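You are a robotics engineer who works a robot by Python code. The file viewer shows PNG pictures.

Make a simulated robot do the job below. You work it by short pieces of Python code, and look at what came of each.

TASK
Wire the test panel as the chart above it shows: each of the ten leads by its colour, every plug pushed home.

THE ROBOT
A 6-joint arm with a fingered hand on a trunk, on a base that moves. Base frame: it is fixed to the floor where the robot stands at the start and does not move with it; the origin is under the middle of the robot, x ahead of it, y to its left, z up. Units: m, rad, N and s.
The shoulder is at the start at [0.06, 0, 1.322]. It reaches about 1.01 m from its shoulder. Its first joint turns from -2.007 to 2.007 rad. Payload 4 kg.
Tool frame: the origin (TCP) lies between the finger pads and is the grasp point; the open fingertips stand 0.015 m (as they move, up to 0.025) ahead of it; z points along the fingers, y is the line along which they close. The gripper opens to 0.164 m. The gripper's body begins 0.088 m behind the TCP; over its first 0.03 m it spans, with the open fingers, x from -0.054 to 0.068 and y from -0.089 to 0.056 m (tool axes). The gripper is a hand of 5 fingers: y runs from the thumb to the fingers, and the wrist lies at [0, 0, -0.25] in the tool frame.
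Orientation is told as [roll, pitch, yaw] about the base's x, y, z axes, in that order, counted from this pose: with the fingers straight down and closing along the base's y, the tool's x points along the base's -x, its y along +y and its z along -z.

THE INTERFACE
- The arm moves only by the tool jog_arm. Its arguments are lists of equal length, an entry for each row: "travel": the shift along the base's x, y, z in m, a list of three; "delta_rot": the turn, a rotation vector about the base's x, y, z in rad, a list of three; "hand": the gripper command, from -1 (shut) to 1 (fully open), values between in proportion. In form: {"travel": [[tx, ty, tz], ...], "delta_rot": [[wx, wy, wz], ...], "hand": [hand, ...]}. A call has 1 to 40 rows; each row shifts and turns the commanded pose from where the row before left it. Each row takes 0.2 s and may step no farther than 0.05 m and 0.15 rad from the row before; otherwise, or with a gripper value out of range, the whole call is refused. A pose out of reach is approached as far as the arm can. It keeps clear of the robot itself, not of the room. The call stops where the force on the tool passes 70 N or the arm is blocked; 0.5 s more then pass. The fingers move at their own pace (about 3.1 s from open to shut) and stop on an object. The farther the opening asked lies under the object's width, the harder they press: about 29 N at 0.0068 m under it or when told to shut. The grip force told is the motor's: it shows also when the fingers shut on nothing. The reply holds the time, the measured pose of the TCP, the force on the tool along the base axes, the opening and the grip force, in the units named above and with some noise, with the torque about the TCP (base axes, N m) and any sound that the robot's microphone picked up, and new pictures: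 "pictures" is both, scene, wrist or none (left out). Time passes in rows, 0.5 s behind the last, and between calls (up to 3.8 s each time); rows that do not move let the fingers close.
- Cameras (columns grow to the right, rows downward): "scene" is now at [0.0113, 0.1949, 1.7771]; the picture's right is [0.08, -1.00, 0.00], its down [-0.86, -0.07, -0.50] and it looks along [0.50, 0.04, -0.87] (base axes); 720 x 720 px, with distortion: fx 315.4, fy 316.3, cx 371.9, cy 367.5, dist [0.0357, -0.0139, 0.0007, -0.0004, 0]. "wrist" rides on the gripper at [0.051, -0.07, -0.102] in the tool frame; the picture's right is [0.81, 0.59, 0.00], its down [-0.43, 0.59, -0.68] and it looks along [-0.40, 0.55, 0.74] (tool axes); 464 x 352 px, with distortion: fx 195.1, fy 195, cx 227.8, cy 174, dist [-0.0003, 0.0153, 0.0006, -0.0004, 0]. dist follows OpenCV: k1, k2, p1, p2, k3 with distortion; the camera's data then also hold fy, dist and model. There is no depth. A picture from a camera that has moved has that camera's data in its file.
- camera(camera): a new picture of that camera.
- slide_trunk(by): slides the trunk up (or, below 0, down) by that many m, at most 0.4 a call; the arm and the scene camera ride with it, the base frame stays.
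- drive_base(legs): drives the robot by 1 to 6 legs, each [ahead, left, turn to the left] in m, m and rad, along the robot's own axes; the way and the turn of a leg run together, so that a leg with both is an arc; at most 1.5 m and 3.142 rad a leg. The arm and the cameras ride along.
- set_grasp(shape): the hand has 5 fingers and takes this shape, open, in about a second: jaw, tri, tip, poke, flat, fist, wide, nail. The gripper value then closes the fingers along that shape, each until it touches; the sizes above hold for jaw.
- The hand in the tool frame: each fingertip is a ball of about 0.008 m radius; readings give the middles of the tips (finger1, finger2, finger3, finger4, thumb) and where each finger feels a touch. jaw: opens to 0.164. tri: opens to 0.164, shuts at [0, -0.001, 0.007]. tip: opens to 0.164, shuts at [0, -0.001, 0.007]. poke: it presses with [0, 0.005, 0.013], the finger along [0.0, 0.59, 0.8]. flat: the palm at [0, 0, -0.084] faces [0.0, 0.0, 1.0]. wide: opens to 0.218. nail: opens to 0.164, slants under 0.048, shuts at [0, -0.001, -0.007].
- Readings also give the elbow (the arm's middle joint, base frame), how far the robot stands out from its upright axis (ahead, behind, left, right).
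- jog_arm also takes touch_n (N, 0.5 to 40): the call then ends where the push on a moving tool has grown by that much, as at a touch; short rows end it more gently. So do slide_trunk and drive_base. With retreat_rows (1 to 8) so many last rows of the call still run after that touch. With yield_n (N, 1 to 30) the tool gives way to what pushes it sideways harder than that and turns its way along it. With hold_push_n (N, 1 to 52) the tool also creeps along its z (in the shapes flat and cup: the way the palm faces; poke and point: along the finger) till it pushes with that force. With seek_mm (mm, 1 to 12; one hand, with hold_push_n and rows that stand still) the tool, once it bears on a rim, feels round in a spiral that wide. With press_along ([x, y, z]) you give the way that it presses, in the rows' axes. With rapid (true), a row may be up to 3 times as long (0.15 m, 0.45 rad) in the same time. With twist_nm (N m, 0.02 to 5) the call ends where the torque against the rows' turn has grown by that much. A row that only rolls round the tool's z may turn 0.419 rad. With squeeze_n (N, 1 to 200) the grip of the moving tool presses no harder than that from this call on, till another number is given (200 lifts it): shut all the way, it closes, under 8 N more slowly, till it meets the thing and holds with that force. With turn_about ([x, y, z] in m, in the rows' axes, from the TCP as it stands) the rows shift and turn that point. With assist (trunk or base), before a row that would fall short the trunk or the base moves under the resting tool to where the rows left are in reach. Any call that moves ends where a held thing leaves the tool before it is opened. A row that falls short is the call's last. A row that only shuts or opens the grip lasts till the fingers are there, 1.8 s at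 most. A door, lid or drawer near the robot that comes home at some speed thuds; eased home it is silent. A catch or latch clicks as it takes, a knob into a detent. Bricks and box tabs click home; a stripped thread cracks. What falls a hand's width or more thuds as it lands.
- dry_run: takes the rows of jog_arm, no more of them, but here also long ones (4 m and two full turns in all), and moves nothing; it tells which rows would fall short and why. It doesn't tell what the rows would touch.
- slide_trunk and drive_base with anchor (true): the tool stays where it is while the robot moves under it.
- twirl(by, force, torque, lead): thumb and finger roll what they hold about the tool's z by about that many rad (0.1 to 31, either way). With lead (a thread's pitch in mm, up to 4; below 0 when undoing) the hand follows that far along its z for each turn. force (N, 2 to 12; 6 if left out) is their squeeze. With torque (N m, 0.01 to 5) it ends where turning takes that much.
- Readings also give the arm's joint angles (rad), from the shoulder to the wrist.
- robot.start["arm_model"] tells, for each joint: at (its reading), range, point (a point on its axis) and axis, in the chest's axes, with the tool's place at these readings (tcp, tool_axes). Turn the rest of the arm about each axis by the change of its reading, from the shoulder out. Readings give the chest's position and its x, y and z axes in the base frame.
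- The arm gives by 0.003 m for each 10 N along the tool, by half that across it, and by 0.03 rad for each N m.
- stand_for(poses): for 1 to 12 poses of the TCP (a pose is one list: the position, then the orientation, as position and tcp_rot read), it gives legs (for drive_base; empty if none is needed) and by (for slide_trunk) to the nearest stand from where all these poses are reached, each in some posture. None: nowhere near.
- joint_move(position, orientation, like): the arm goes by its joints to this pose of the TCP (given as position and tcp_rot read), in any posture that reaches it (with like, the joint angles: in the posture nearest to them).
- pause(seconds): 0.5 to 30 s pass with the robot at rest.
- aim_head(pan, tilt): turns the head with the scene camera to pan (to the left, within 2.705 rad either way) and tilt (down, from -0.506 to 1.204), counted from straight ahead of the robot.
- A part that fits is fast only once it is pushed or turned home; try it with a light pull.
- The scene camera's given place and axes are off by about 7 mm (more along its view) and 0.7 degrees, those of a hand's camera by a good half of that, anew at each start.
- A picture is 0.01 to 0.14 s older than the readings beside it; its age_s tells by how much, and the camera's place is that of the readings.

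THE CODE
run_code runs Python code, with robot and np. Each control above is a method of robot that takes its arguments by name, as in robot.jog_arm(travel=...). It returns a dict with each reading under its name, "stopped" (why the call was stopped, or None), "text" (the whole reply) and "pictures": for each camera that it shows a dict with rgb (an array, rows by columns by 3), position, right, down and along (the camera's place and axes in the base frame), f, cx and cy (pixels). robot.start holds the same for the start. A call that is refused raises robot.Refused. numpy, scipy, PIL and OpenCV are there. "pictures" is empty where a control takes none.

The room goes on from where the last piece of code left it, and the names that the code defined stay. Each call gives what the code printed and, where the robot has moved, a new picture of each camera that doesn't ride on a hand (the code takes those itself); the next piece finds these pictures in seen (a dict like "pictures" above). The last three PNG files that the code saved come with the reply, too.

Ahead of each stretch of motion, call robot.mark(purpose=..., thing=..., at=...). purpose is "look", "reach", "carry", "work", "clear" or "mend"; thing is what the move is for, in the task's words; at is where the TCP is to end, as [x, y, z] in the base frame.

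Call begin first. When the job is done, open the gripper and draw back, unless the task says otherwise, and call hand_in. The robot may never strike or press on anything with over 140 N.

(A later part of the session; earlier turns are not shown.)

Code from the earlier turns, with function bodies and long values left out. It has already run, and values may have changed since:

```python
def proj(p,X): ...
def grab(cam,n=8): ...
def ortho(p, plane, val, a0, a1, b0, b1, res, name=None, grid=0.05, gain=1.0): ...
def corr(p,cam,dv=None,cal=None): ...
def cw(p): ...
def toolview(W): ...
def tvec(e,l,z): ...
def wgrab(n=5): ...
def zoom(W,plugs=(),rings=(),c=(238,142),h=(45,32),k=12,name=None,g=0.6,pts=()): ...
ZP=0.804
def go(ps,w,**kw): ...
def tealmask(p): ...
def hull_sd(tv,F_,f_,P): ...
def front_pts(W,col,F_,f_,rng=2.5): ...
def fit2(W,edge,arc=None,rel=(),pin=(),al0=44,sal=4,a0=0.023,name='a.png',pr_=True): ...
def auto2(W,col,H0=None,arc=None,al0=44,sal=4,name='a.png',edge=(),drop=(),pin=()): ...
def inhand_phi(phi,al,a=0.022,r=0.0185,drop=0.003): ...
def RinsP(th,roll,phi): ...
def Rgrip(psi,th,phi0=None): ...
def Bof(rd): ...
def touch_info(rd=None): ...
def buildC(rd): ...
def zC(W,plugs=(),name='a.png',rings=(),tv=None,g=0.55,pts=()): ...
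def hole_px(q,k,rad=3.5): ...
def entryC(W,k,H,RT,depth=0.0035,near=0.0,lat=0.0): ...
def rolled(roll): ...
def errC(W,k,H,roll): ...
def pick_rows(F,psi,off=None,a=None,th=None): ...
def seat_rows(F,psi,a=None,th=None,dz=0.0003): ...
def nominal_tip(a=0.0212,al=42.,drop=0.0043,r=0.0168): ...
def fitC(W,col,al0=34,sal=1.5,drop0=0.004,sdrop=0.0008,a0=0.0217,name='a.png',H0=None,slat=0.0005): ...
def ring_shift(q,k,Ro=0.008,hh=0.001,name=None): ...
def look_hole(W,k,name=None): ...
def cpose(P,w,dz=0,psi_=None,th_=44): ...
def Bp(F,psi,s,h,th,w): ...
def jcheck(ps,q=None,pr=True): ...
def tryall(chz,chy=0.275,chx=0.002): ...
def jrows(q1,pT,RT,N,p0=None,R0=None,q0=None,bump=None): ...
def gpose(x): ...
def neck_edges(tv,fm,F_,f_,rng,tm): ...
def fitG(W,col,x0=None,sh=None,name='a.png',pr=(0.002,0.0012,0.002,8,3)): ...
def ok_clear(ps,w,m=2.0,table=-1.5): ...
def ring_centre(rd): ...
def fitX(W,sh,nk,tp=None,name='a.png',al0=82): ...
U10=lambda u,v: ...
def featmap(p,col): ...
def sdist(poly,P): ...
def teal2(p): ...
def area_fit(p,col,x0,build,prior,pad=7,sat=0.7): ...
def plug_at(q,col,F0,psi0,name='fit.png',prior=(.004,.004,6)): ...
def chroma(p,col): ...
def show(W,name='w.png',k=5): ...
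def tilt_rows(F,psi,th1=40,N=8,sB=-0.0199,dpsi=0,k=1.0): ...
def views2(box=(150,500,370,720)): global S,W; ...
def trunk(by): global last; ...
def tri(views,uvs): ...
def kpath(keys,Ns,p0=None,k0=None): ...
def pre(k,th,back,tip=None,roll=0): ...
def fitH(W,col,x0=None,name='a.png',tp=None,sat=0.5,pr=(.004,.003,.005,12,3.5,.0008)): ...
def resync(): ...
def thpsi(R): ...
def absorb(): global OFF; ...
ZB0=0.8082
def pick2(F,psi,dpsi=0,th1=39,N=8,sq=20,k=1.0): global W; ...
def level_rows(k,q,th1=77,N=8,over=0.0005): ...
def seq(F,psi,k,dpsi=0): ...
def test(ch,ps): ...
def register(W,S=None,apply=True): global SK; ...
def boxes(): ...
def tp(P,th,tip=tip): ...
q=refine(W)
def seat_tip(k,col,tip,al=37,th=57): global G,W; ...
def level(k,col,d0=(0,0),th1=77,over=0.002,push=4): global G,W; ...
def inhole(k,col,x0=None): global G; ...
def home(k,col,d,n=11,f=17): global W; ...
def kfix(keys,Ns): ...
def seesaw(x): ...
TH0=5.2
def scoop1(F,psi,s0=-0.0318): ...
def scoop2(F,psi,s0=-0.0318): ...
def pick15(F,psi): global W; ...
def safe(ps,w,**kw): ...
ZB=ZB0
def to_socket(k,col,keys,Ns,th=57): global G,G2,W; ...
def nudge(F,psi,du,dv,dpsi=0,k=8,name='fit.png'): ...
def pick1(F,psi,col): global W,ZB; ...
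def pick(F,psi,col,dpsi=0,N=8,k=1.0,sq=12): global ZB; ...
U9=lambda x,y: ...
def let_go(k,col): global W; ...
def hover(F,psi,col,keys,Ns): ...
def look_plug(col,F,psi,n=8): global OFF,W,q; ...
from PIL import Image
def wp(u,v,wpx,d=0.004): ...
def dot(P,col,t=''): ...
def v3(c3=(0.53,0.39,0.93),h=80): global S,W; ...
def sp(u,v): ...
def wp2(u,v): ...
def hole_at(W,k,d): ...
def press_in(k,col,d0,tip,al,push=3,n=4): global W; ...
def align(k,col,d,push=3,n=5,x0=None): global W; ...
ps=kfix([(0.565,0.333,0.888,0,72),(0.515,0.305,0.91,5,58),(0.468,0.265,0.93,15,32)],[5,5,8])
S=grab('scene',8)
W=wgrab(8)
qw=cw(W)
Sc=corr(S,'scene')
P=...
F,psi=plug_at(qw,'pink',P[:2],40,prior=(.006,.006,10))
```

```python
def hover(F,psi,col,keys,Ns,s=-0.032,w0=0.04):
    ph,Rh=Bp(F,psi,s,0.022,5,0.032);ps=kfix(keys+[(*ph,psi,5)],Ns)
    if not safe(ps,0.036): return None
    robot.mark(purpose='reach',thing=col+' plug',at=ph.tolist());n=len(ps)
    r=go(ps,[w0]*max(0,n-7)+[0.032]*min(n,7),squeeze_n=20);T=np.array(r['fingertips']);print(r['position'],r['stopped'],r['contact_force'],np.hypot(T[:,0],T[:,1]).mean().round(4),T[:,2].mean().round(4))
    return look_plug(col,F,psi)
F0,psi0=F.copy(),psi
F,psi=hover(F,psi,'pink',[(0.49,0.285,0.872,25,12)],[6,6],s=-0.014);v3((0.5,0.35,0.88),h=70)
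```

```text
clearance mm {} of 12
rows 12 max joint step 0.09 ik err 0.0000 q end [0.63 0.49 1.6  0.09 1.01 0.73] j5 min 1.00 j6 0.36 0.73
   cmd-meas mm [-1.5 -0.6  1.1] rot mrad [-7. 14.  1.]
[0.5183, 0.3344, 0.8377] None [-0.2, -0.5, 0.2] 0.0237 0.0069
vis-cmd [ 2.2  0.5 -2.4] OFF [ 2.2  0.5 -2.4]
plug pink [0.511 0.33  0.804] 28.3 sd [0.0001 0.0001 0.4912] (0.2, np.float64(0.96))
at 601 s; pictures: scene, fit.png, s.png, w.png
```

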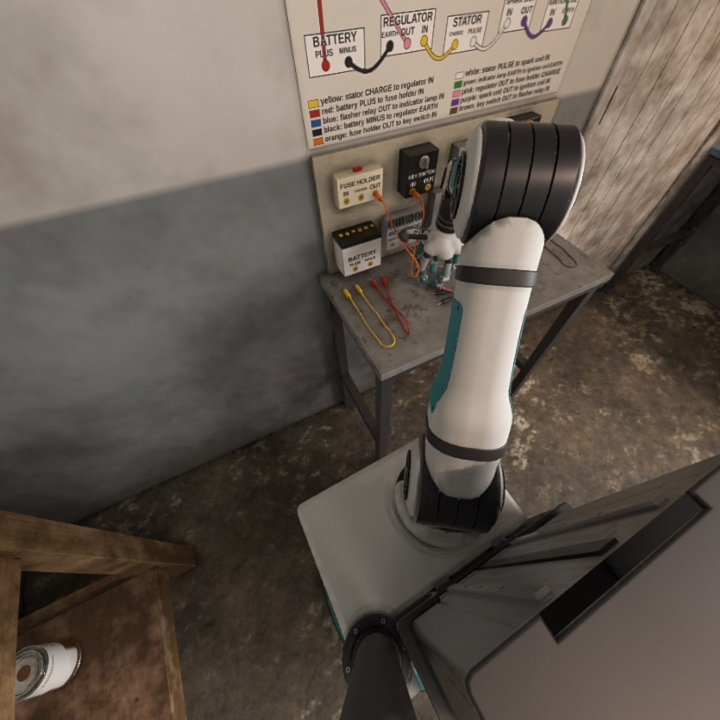

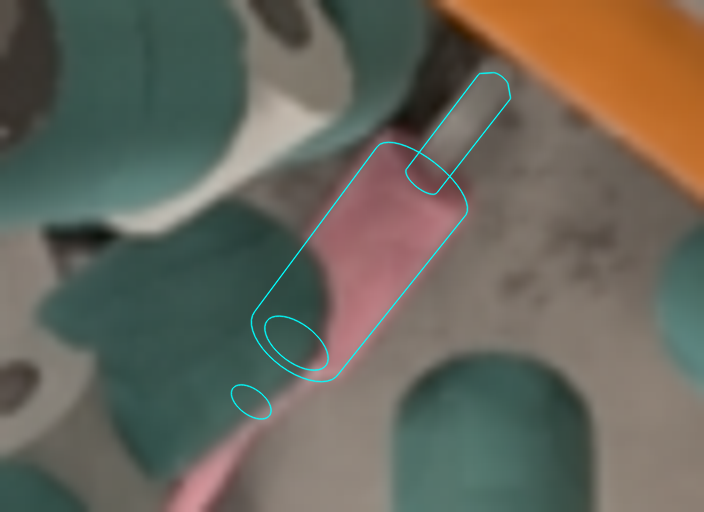

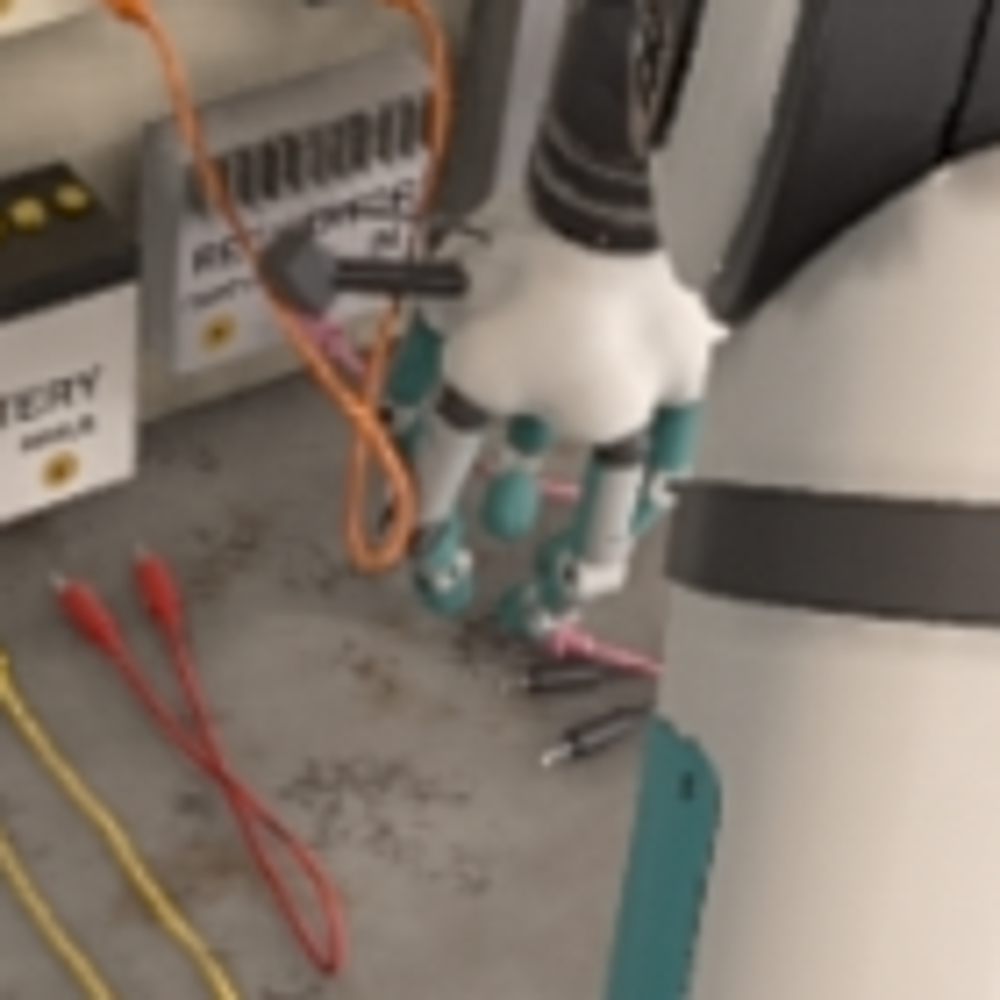

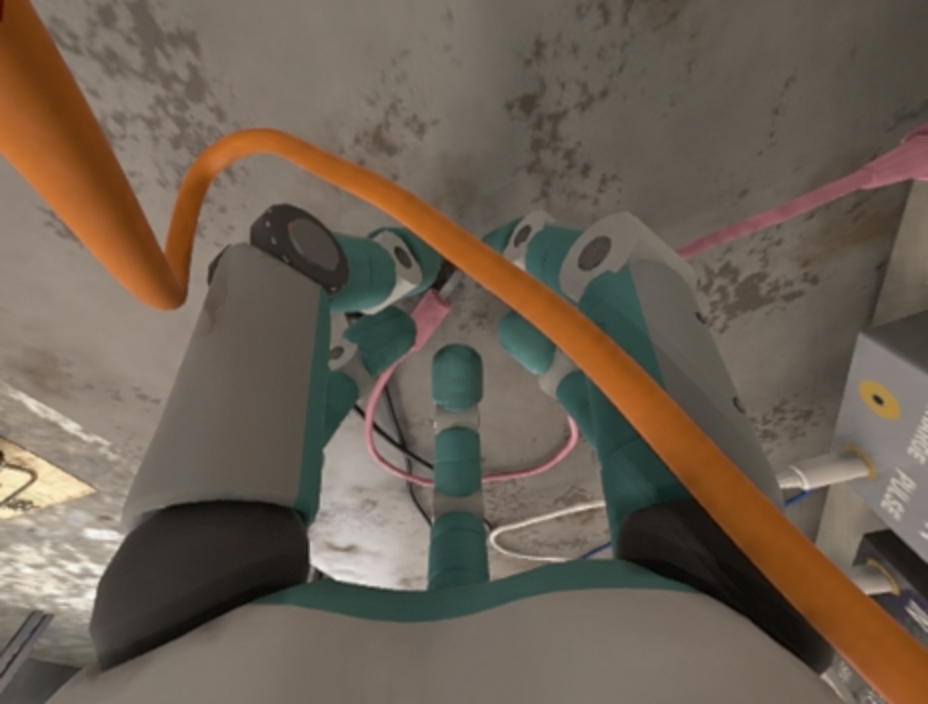

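```python
F,psi=nudge(F,psi,8,-9)
def slide_in(F,psi,col,s0=-0.013,w=0.034):
    global W,q,ZB
    ZB=ZB0-0.0008
    ps=[Bp(F,psi,s,h,5,w) for s,h in((s0,0.013),(s0,0.008),(s0,0.0045),(s0-0.002,0.003),(s0*0.7-0.0318*0.3,0.0025),(s0*0.35-0.0318*0.65,0.0025),(-0.031,0.0025),(-0.033,0.0025))]
    robot.mark(purpose='reach',thing=col+' plug',at=ps[-1][0].tolist())
    r=go(ps,[w]*len(ps),squeeze_n=8,touch_n=5);print(r['position'],r['contact_force'],r['stopped'],r['width']);touch_info()
    W=wgrab(6);q=cw(W);return plug_at(q,col,F,psi)
F1,psi1=slide_in(F,psi,'pink');show(W,'w.png',7)
```

```text
[0.5122 0.3306 0.804 ] [1.2 0.6 0. ]
   cmd-meas mm [ 1.  -0.5 -1.5] rot mrad [-5.  3. -0.]
[0.4991, 0.3246, 0.8201] [0.0, -0.1, 0.8] None 0.0337
T [-20.6 -14.3   6.8] [-19.3  14.9   5.8] r [24.2 24.6 25.1 24.4 24.7] g 0.0 | o4 [-8.8  5.   3.1]
plug pink [0.5063 0.3355 0.804 ] 36.8 sd [0.0001 0.0001 0.24  ] (0.09, np.float64(1.06))
at 603 s; pictures: scene, fit.png, w.png
```

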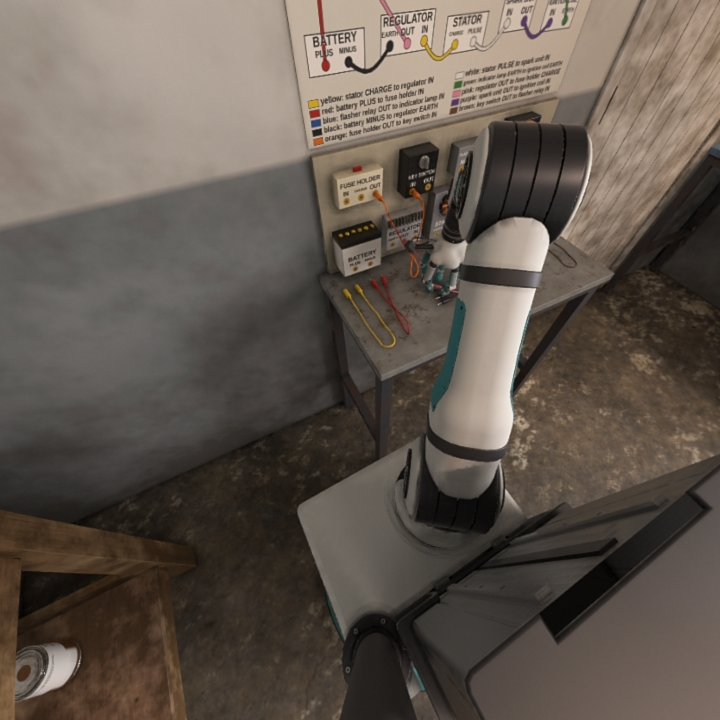

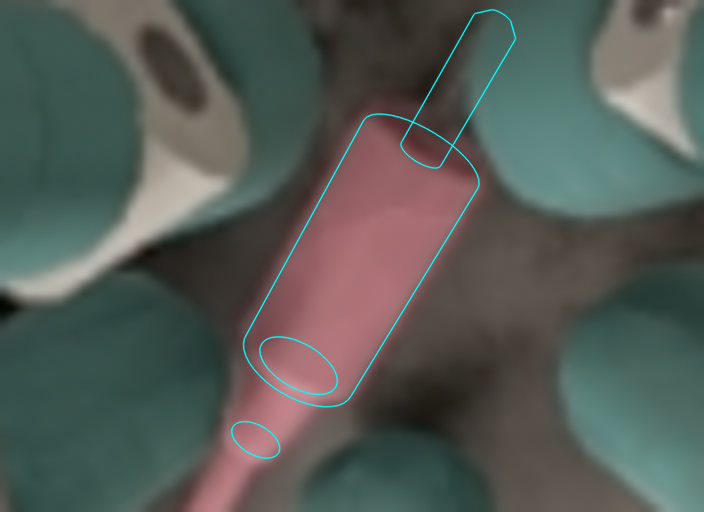

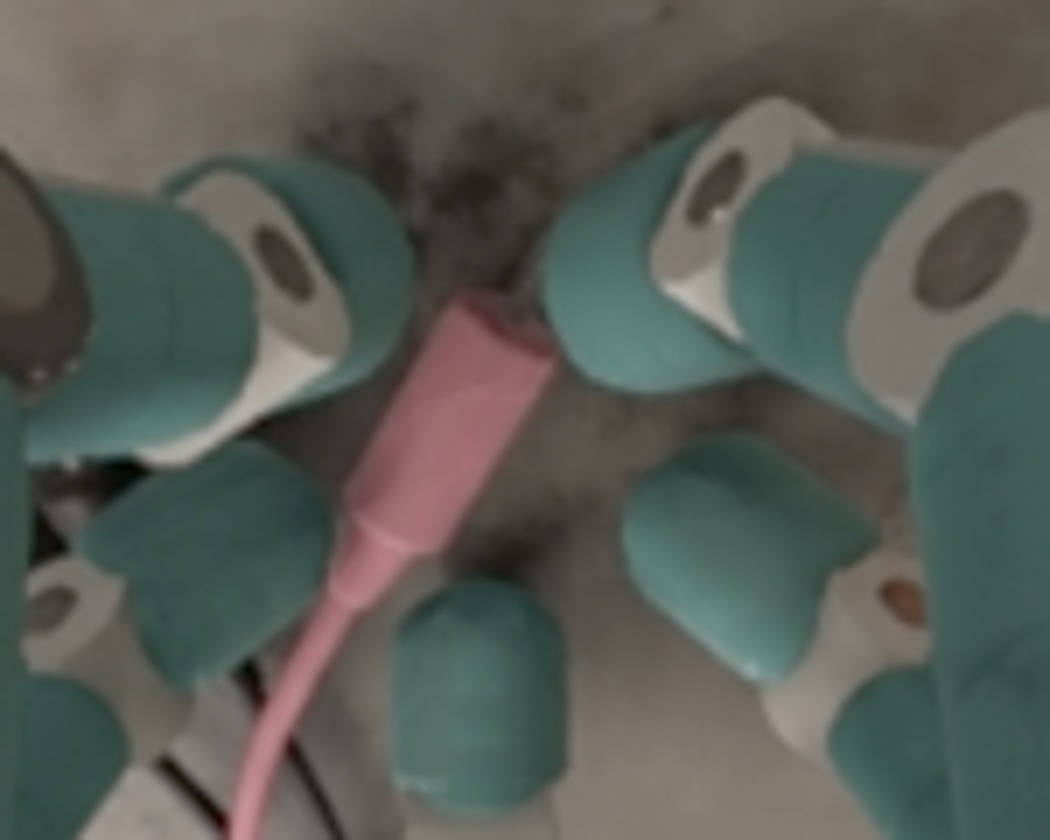

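```python
F,psi=nudge(F1,psi1,4,-7,dpsi=-0.5,name=None)
_scoop1=scoop1
def pick_low(F,psi,col,**kw):
    global scoop1
    scoop1=lambda F,psi,s0=-0.0318:[Bp(F,psi,s0,h,TH0,0.0316) for h in(0.0025,0.002,0.001,0.0005,0.0005)]
    try: return pick(F,psi,col,**kw)
    finally: scoop1=_scoop1
ps,ws=tilt_rows(F,psi,th1=39,N=8,dpsi=-10);J=jcheck(ps,pr=False);print(J[:,-1].max(),J[-1].round(2))
ok=pick_low(F,psi,'pink',dpsi=-10);print(ok)
```

```text
[0.5069 0.336  0.804 ] [0.6 0.5 0. ]
0.2309085823385597 [ 0.9   0.46  1.86  0.91  0.89 -0.09  0.    0.07]
   cmd-meas mm [ 3.6 -1.2 -2.1] rot mrad [-5. -5.  0.]
[0.4924, 0.3292, 0.8187] [0.1, -0.6, 1.5] 1.78
T [-19.5 -13.4   7.4] [-18.1  13.1   6.6] r [24.2 24.6 23.7 22.4 23.7] g 0.1 | o4 [-10.5   6.7   1. ]
   cmd-meas mm [ 1.9 -0.9 -2.3] rot mrad [-4. -7.  2.]
[0.4941, 0.3289, 0.818] [1.7, -0.4, 3.8] 2.79
T [-19.5 -13.4   7.4] [-17.6  13.1   5.5] r [24.2 24.6 23.7 21.9 23.7] g 0.1 | o4 [-10.3   7.8   0.1]
   cmd-meas mm [ 1.1 -0.3 -4.3] rot mrad [-4. -7.  2.]
[0.4949, 0.3283, 0.8191] [2.2, -0.2, 5.1] 4.7
T [-19.5 -13.4   7.4] [-19.8  13.1   6.4] r [24.2 24.6 23.7 23.8 23.7] g 0.1 | o1 [-1.6  1.7  8.7] | o4 [-8.1  8.5 -1.2]
   cmd-meas mm [ 1.4 -0.  -2.1] rot mrad [-2.  1.  1.]
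[0.5002, 0.3321, 0.818] [-0.2, -0.4, 1.3] 0.0289
T [-14.9 -11.3   5.1] [-14.3  10.9   4.2] r [17.  15.5 18.8 18.  19. ] g 4.3 | o1 [-2.6  1.   7. ] | o3 [4.1 5.7 1.2] | o4 [ 2.9 -5.4  1.8]
clearance mm {'table': (np.float64(-1.3), 7)} of 8
rows 8 max joint step 0.11 ik err 0.0000 q end [ 0.9   0.46  1.86  0.91  0.89 -0.09] j5 min 0.88 j6 -0.09 0.44
   cmd-meas mm [ 2.7  0.9 -6.5] rot mrad [-0. -5.  0.]
[0.4943, 0.3263, 0.8278] [0.0, -1.9, 6.4] 0.0263
T [-12.  -11.3   4.6] [-8.6  9.5  3. ] r [18.6 12.2 16.4 12.8 16. ] g 6.8 | o1 [-2.4 -2.7  7.5] | o2 [-2.2  4.   1.7] | o3 [ 4.4  5.9 -0.5] | o4 [ 1.5 -5.4  0.7]
   cmd-meas mm [ 2.4  0.1 -6.1] rot mrad [-0. -3. -2.]
[0.4946, 0.3271, 0.8277] [0.4, -2.6, 5.5] 0.0268
T [-11.4  -9.6   2.8] [-7.9  9.3  1.3] r [18.6 11.8 15.  12.2 12.8] g 12.3 | o1 [-1.5 -2.3  7.8] | o2 [-2.   4.2  2.3] | o3 [5.2 3.  0.9] | o4 [ 2.1 -4.   1.7]
True
at 616 s; pictures: scene, w.png
```

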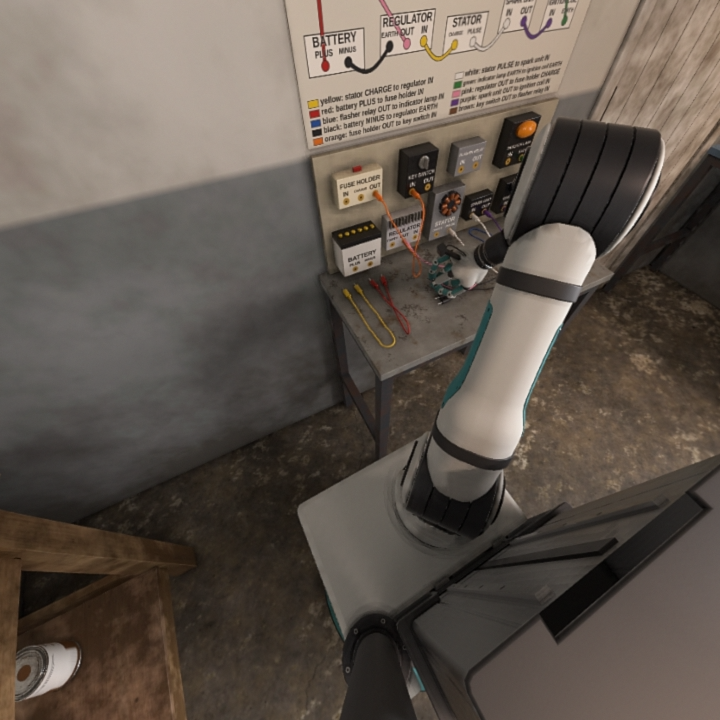

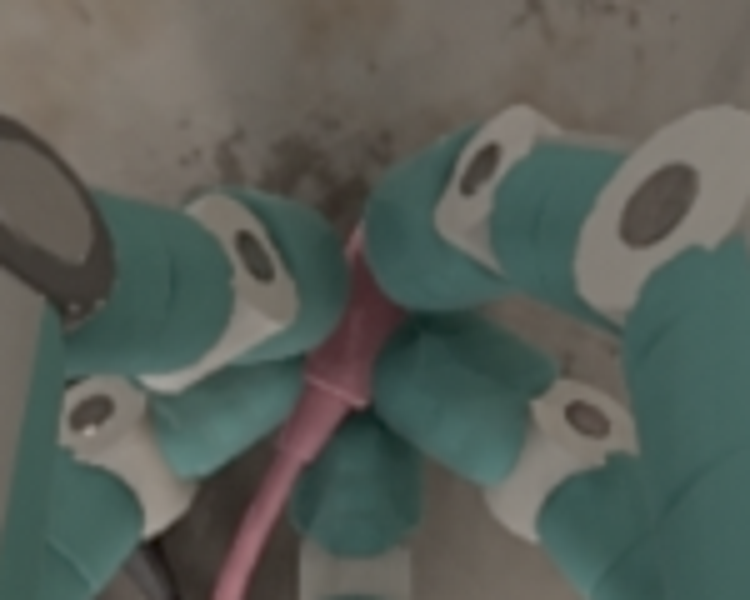

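```python
v3((0.5,0.35,0.88),h=70);G=fitH(W,'pink',[-0.004,0.001,0.0,40,0])
pe,Re=pre('fuseCH',57,0.015);print(pe)
```

```text
shoulder [-3.7 -0.1  0.6] alpha 43.1 yaw -1.0 D 11.6 tip [24.7 -0.8 27.2] sd [1.3 1.  1.5] a 19.5 [-0.5 -0.1  0.3 -2.   1.8] dil 0.31
[0.6134 0.4741 1.0078]
at 619 s; pictures: s.png, w.png, a.png
```

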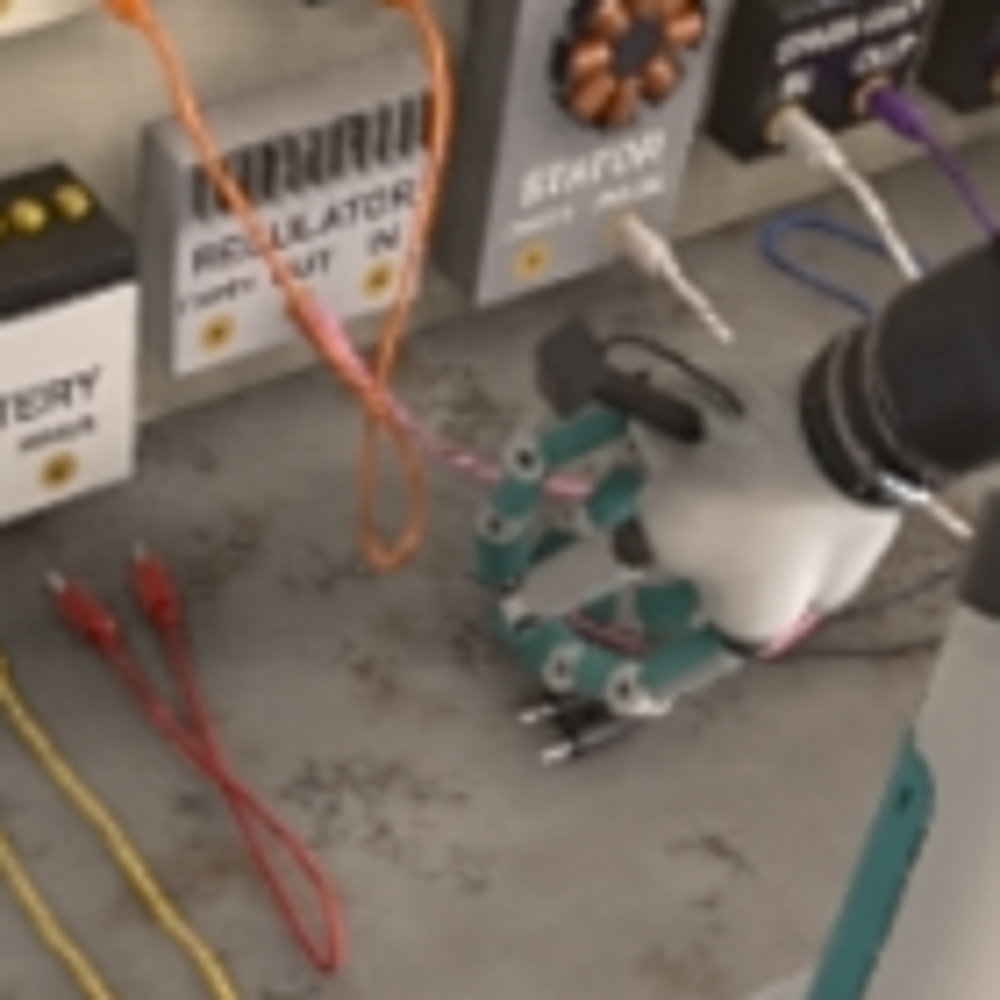

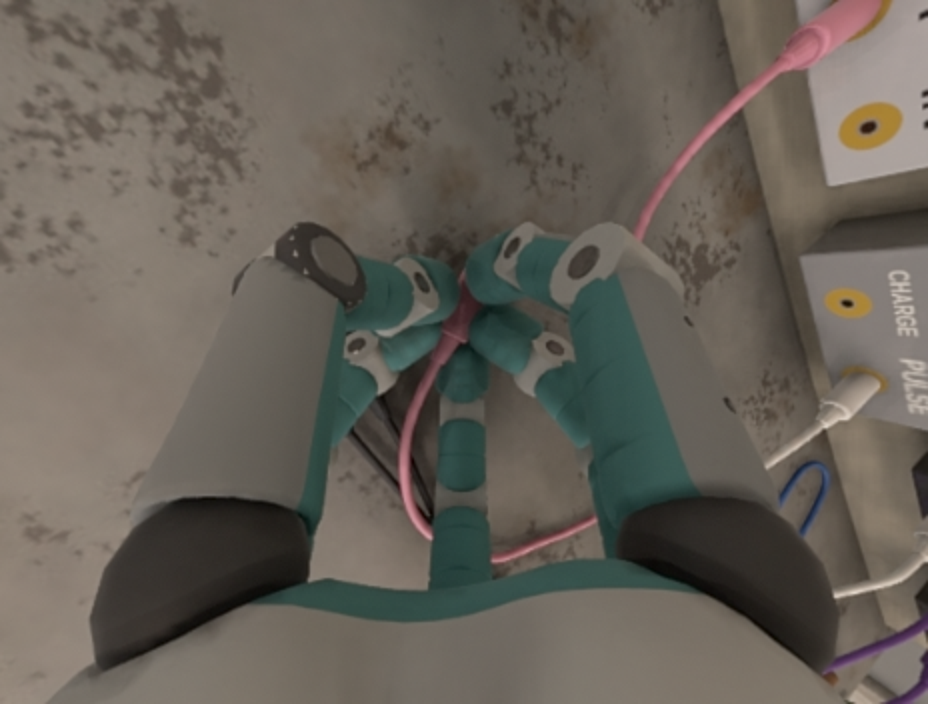

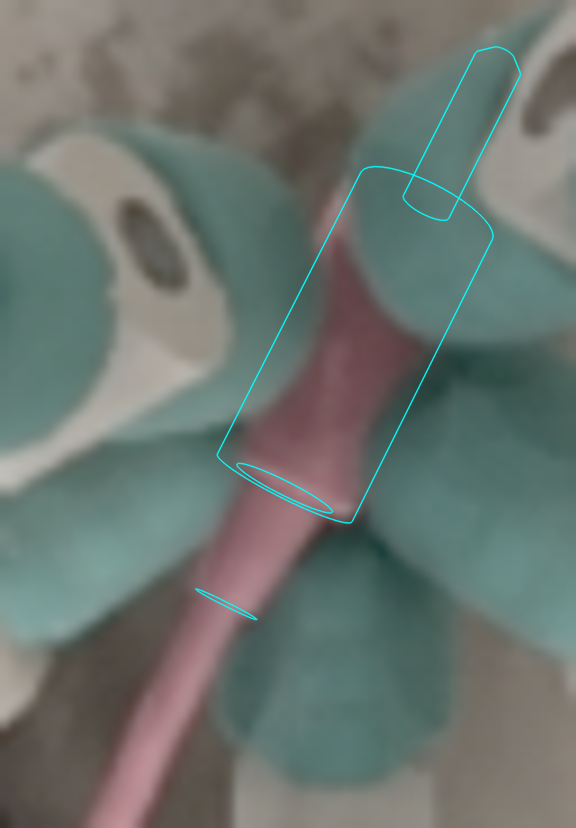

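```python
resync()
ok=to_socket('fuseCH','pink',[(0.482,0.325,0.86,22,41),(0.445,0.35,0.93,12,47),(0.452,0.425,0.995,4,53),(0.515,0.482,1.014,0,56),(0.578,0.486,1.011,-1,57)],[4,4,4,4,4,5]);print(ok)
def sview(c3,h=80,name='s.png'):
    global S
    S=grab('scene',4);c=proj(S,np.array(c3));x0,y0=int(c[0]-h),int(c[1]-h)
    Image.fromarray(np.clip(255*(S['rgbf']/255)**0.8*1.15,0,255).astype(np.uint8)).crop((x0,y0,x0+2*h,y0+2*h)).resize((900,900),Image.BICUBIC).save(name)
sview((0.53,0.42,0.92))
```

```text
clearance mm {'table': (np.float64(8.1), 0)} of 25
rows 25 max joint step 0.08 ik err 0.0000 q end [0.45 0.01 2.1  1.35 0.36 0.31] j5 min 0.36 j6 -0.07 0.33
   cmd-meas mm [ 1.  -0.4  1.3] rot mrad [-1. 12.  0.]
[0.6124, 0.4745, 1.0065] [-0.7, 0.9, -0.5] None
T [-11.4  -9.6   2.8] [-9.8 10.2  2.1] r [19.2 11.1 15.  14.2 12.8] g 11.7 | o1 [-2.3 -1.   8.4] | o2 [-1.5  4.9  2.9] | o3 [4.2 3.9 1. ] | o4 [ 3.9 -3.6  1.7]
ring [4.3 1.2] [0.13 0.14] 59 hole [4.4 1.2] 35
refine ['fuseIN', 'fuseCH'] [-3.  -0.8  0.   0.2 -0.5 -0.2] max res 0.5
shoulder [-4.1  0.4  0.5] alpha 41.1 yaw -0.2 D 11.7 tip [25.3  0.2 26.2] sd [1.1 1.  1.4] a 19.4 [-0.1 -0.3  0.3 -0.9  0.9] dil 0.37
shoulder [-5.6 -0.4  2.1] alpha 36.7 yaw 3.4 D 12.2 tip [25.6  2.  25.4] sd up 1.5 lat 1.6 a_pair 28.8 below 3.4 9 [ 0.1 -0.5  0.9  2.1]
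True
at 624 s; pictures: scene, a.png, w.png, s.png
```

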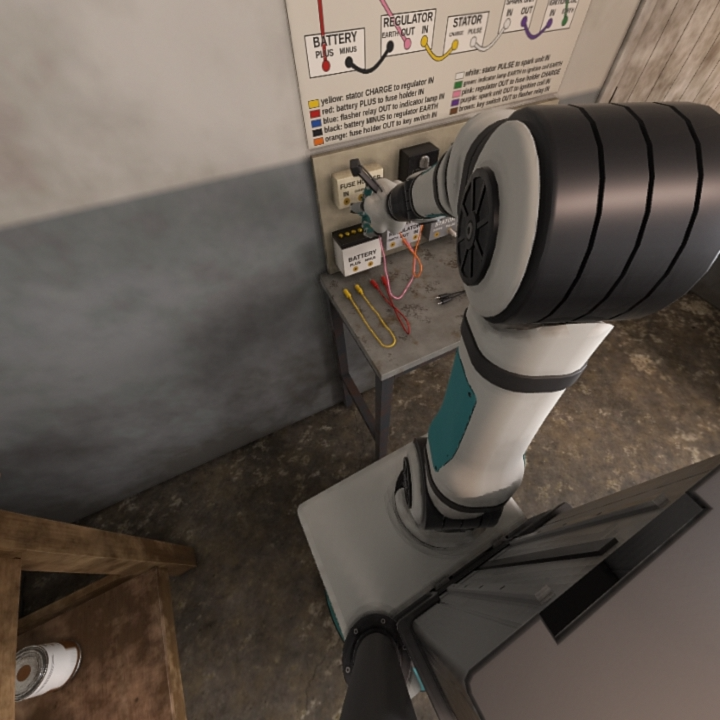

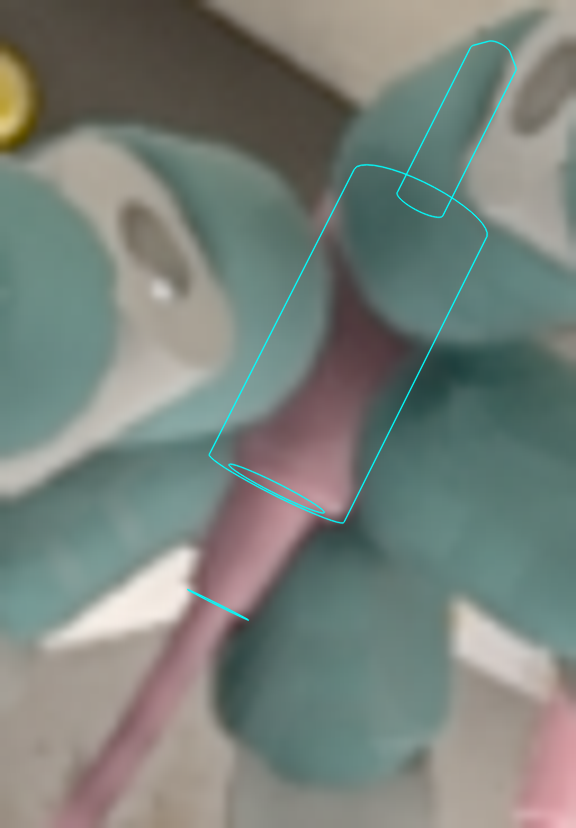

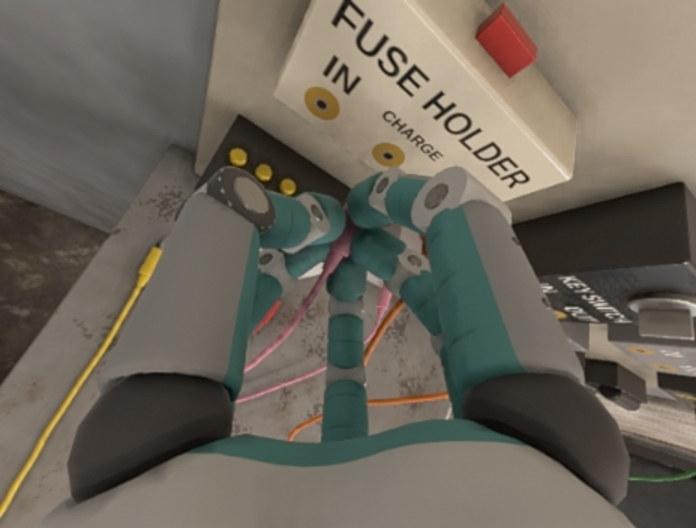

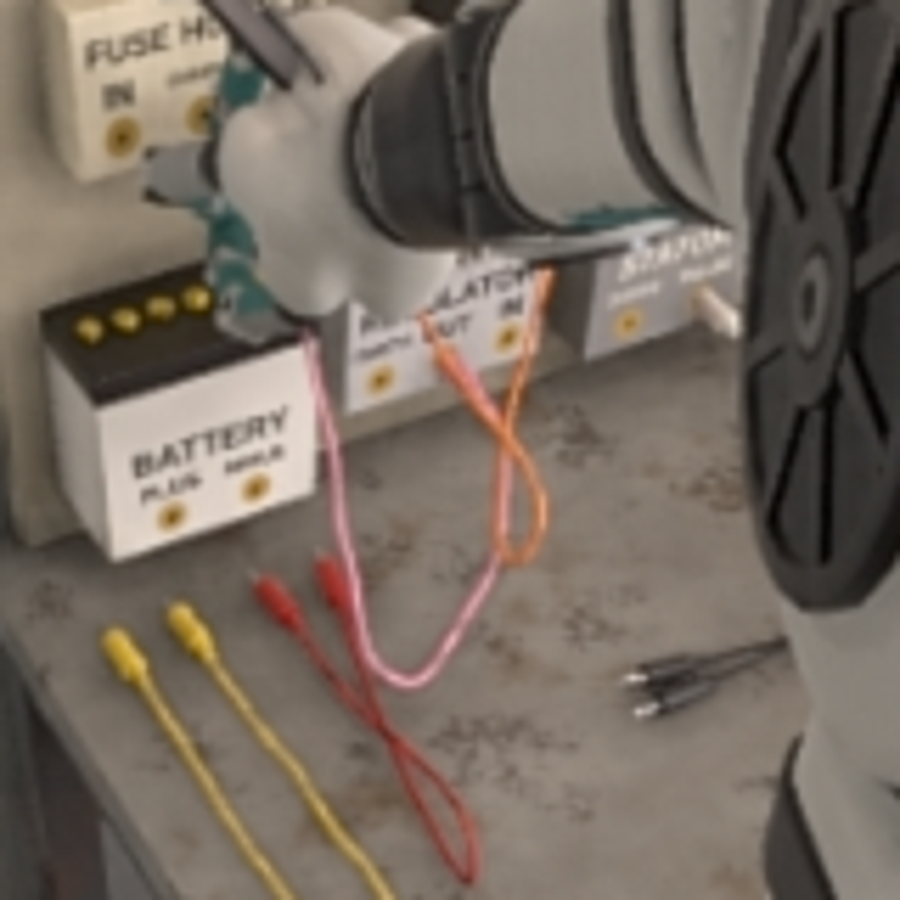

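```python
tipP=tvec(0.0252,0.0008,0.0258)
print(seat_tip('fuseCH','pink',tipP,al=40,th=57))
```

```text
clearance mm {'fuseIN': (np.float64(6.2), 6)} of 7
rows 7 max joint step 0.07 ik err 0.0000 q end [0.44 0.06 2.04 1.31 0.35 0.35] j5 min 0.35 j6 0.32 0.35
   cmd-meas mm [-0.  -1.3  1.6] rot mrad [-1. 12.  0.]
[0.6254, 0.4727, 1.0088] [-0.9, 0.2, 0.7] stopped in row 6: 
T [-10.2  -9.9   4.1] [-9.8 10.2  2.1] r [17.9 10.5 14.2 14.2 11.9] g 12.2 | o1 [-2.1 -1.6  9.4] | o2 [-0.8  3.8  5.6] | o3 [3.8 4.2 1.3] | o4 [ 3.2 -4.5  2.7]
ring [4.6 4.2] [0.4  0.21] 12 hole [3.1 5.3] 8
refine ['fuseIN', 'fuseCH'] [-2.4 -2.2  0.3  0.4 -0.4 -0.2] max res 2.0
tip: in -0.8 up -0.1 left 0.2 | if on the face: up -1.2 left -0.3 | if at hole height: in -0.9 left 0.2 | B back 38.9 up -17.1 left -0.5 | plug pitch 17.4 yaw 0.0
True
at 626 s; pictures: scene, a.png
```

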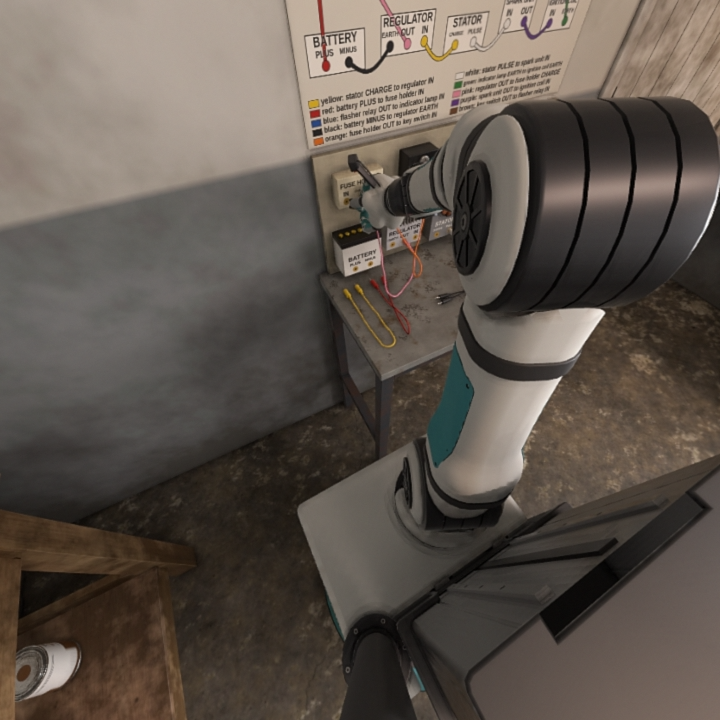

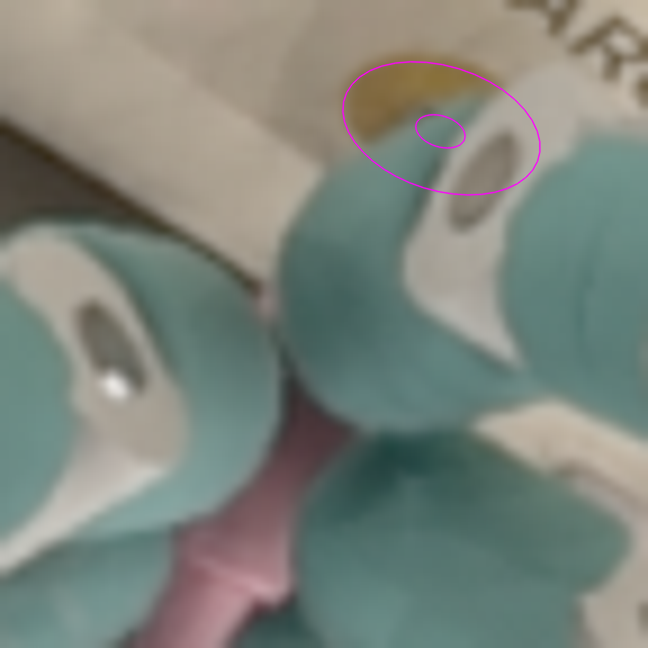

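```python
fl=level('fuseCH','pink',d0=(0.0003,-0.0002),over=0.003,th1=77);print(fl)
if fl: d=inhole('fuseCH','pink');errC(W,'fuseCH',G,0);print(d)
```

```text
shift [-0.  -0.1  8.8]
   cmd-meas mm [0. 0. 0.] rot mrad [0. 8. 9.]
[0.6239, 0.4709, 1.0172] [-7.2, 0.1, -2.4] None 0.0234
T [-8.8 -9.9  2.4] [-9.3 10.7  3.9] r [10.4  9.2 13.2 14.2 11. ] g 12.3 | o2 [-0.3  4.4  1.1] | o3 [3.  4.4 0.9] | o4 [ 2.6 -5.4 -1.1]
ring [4.1 0.3] [0.22 0.18] 37 hole [ 3.3 -1.2] 15
refine ['fuseIN', 'fuseCH'] [-2.9 -0.1  0.5  0.  -0.5 -0.2] max res 1.0
shoulder [-1.7  0.7  4.3] alpha 60.7 yaw 4.6 D 11.5 tip [17.3  3.8 38.2] sd [4.2 2.6 3. ] a 26.0 [ 0.2 -0.7 -0.1  0.8 -0.5] dil 1.24
tip: in 4.1 up 8.3 left 1.8 | if on the face: up 11.0 left 3.3 | if at hole height: in 16.8 left -3.1 | B back 35.9 up -9.4 left -1.2 | plug pitch 16.6 yaw 4.2
True
shoulder [-1.9  0.6  5.7] alpha 78.7 yaw -1.1 D 11.9 tip [ 5.7 -0.2 43.9] sd [0.9 0.7 1.8] a 28.0 [ 1.1 -1.1  0.3  0.3 -0.5] dil 1.22
shoulder back 31.9 up -2.9 left -1.1
tip: in 7.1 up -3.7 left -2.0 | if on the face: up 1.5 left 0.8 | if at hole height: in 2.0 left 0.0 | B back 35.9 up -9.4 left -1.2 | plug pitch -1.2 yaw -1.5
[0.     0.0011 0.0029]
at 629 s; pictures: scene, a.png
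```

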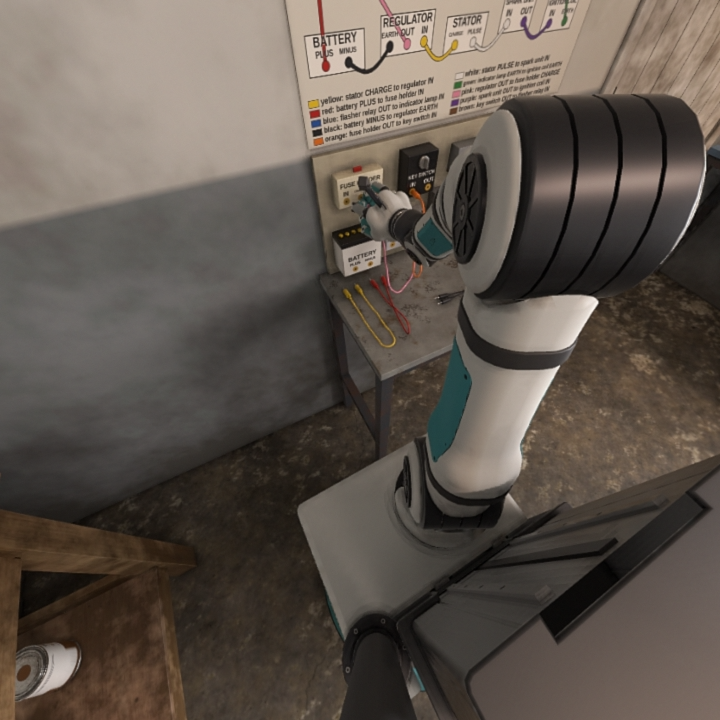

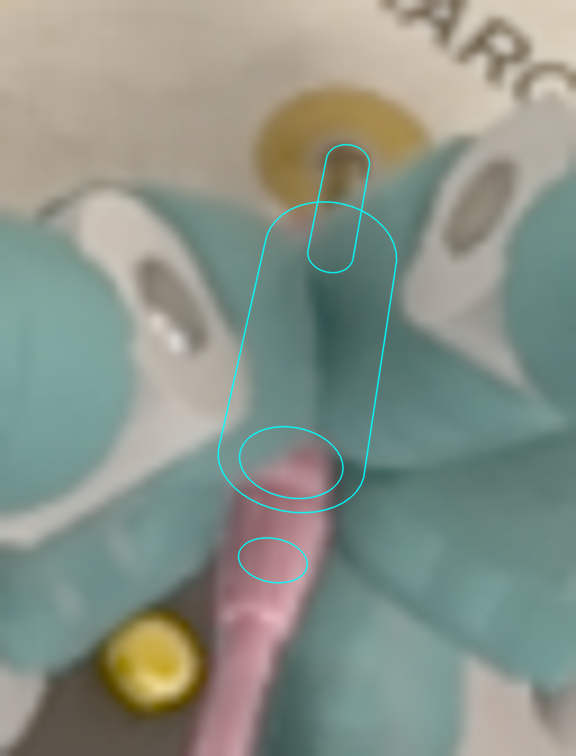

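```python
ok=home('fuseCH','pink',np.array([0,0.0011,0.0045]));print(ok)
if ok: let_go('fuseCH','pink');v3((0.53,0.42,0.92),h=80)
else: W=wgrab(4);zoom(toolview(W),[],c=(226,152),h=(32,42),k=9,g=0.5,name='a.png')
```

```text
cmd-meas mm [0. 0. 0.] rot mrad [-0.  9.  1.]
[0.6359, 0.472, 1.0213] [-13.7, 1.3, -1.5] None HEARD snap
T [ -7.7 -10.2   2.7] [-8.6  9.6  2.8] r [10.1  7.9 12.8 12.9  9.5] g 16.4 | o2 [-1.   3.   1.9] | o3 [ 2.5  4.8 -0.7] | o4 [ 2.4 -3.5  0.4]
True
   cmd-meas mm [ 0.3 -0.1  0.1] rot mrad [-3. 10. -7.]
[0.6087, 0.4725, 1.0257] [-0.6, -0.6, 0.6]
at 632 s; pictures: scene, b.png, s.png, w.png
```

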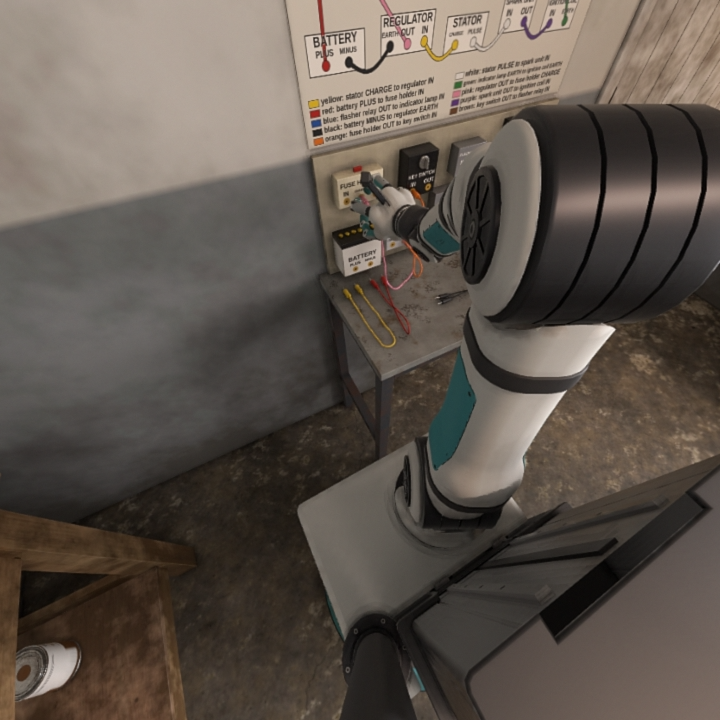

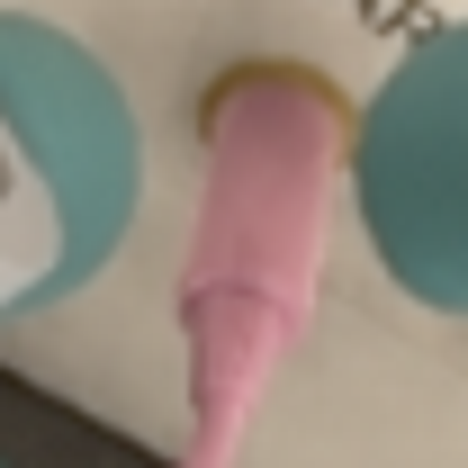

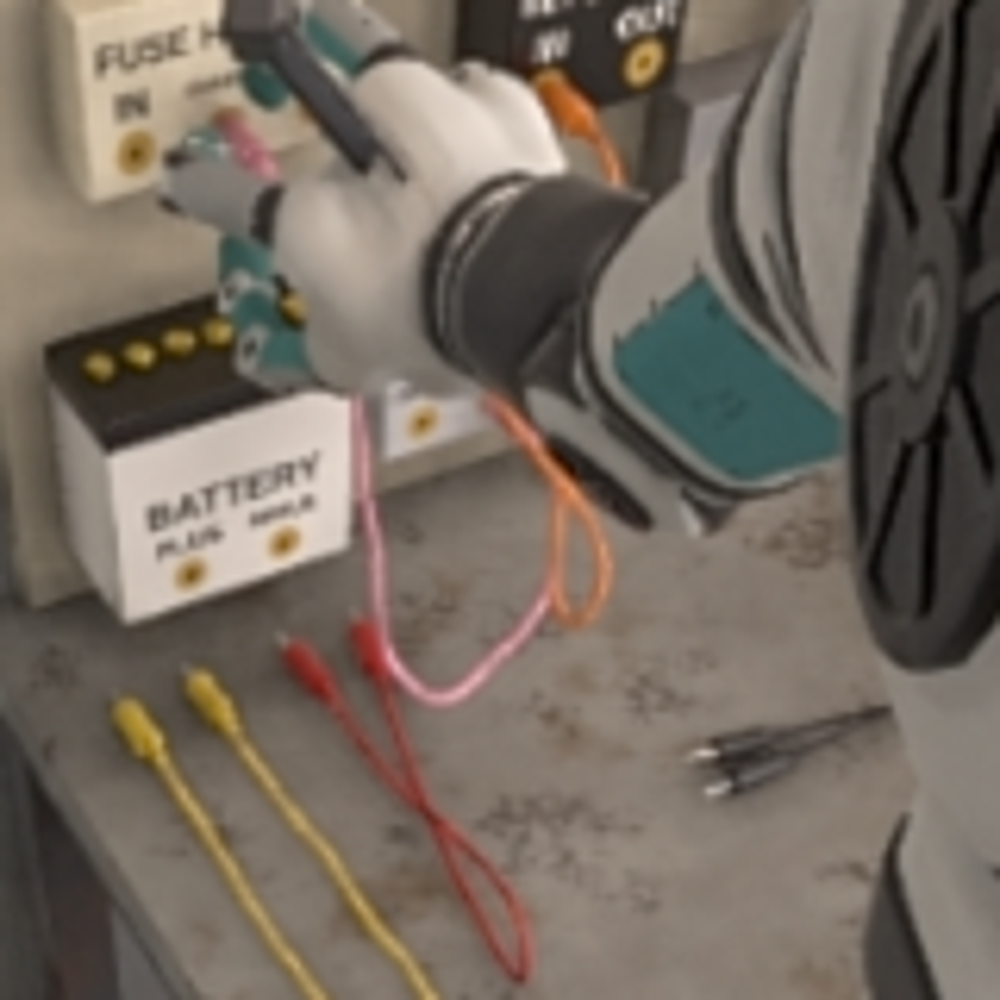

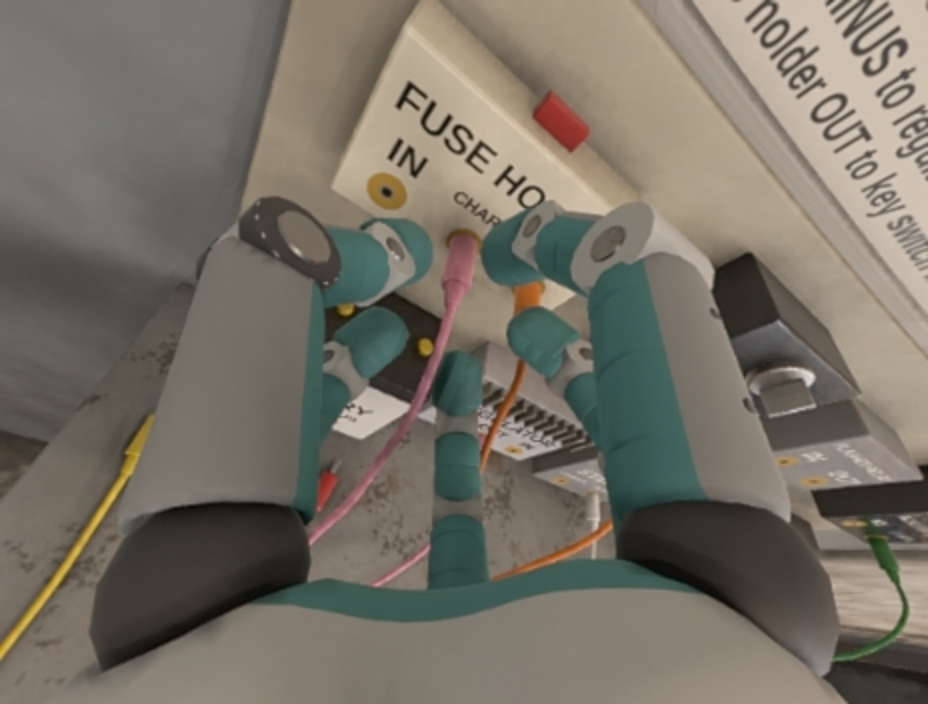

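```python
S=grab('scene',12);Sc=corr(S,'scene')
b=ortho(Sc,'z',ZP,0.22,0.40,0.37,0.53,0.0002,'b.png',gain=1.7)
a=ortho(Sc,'z',ZP,0.2,0.62,0.3,0.68,0.0005,'a.png',gain=1.5)
```

```text
at 632 s; pictures: b.png, a.png
```

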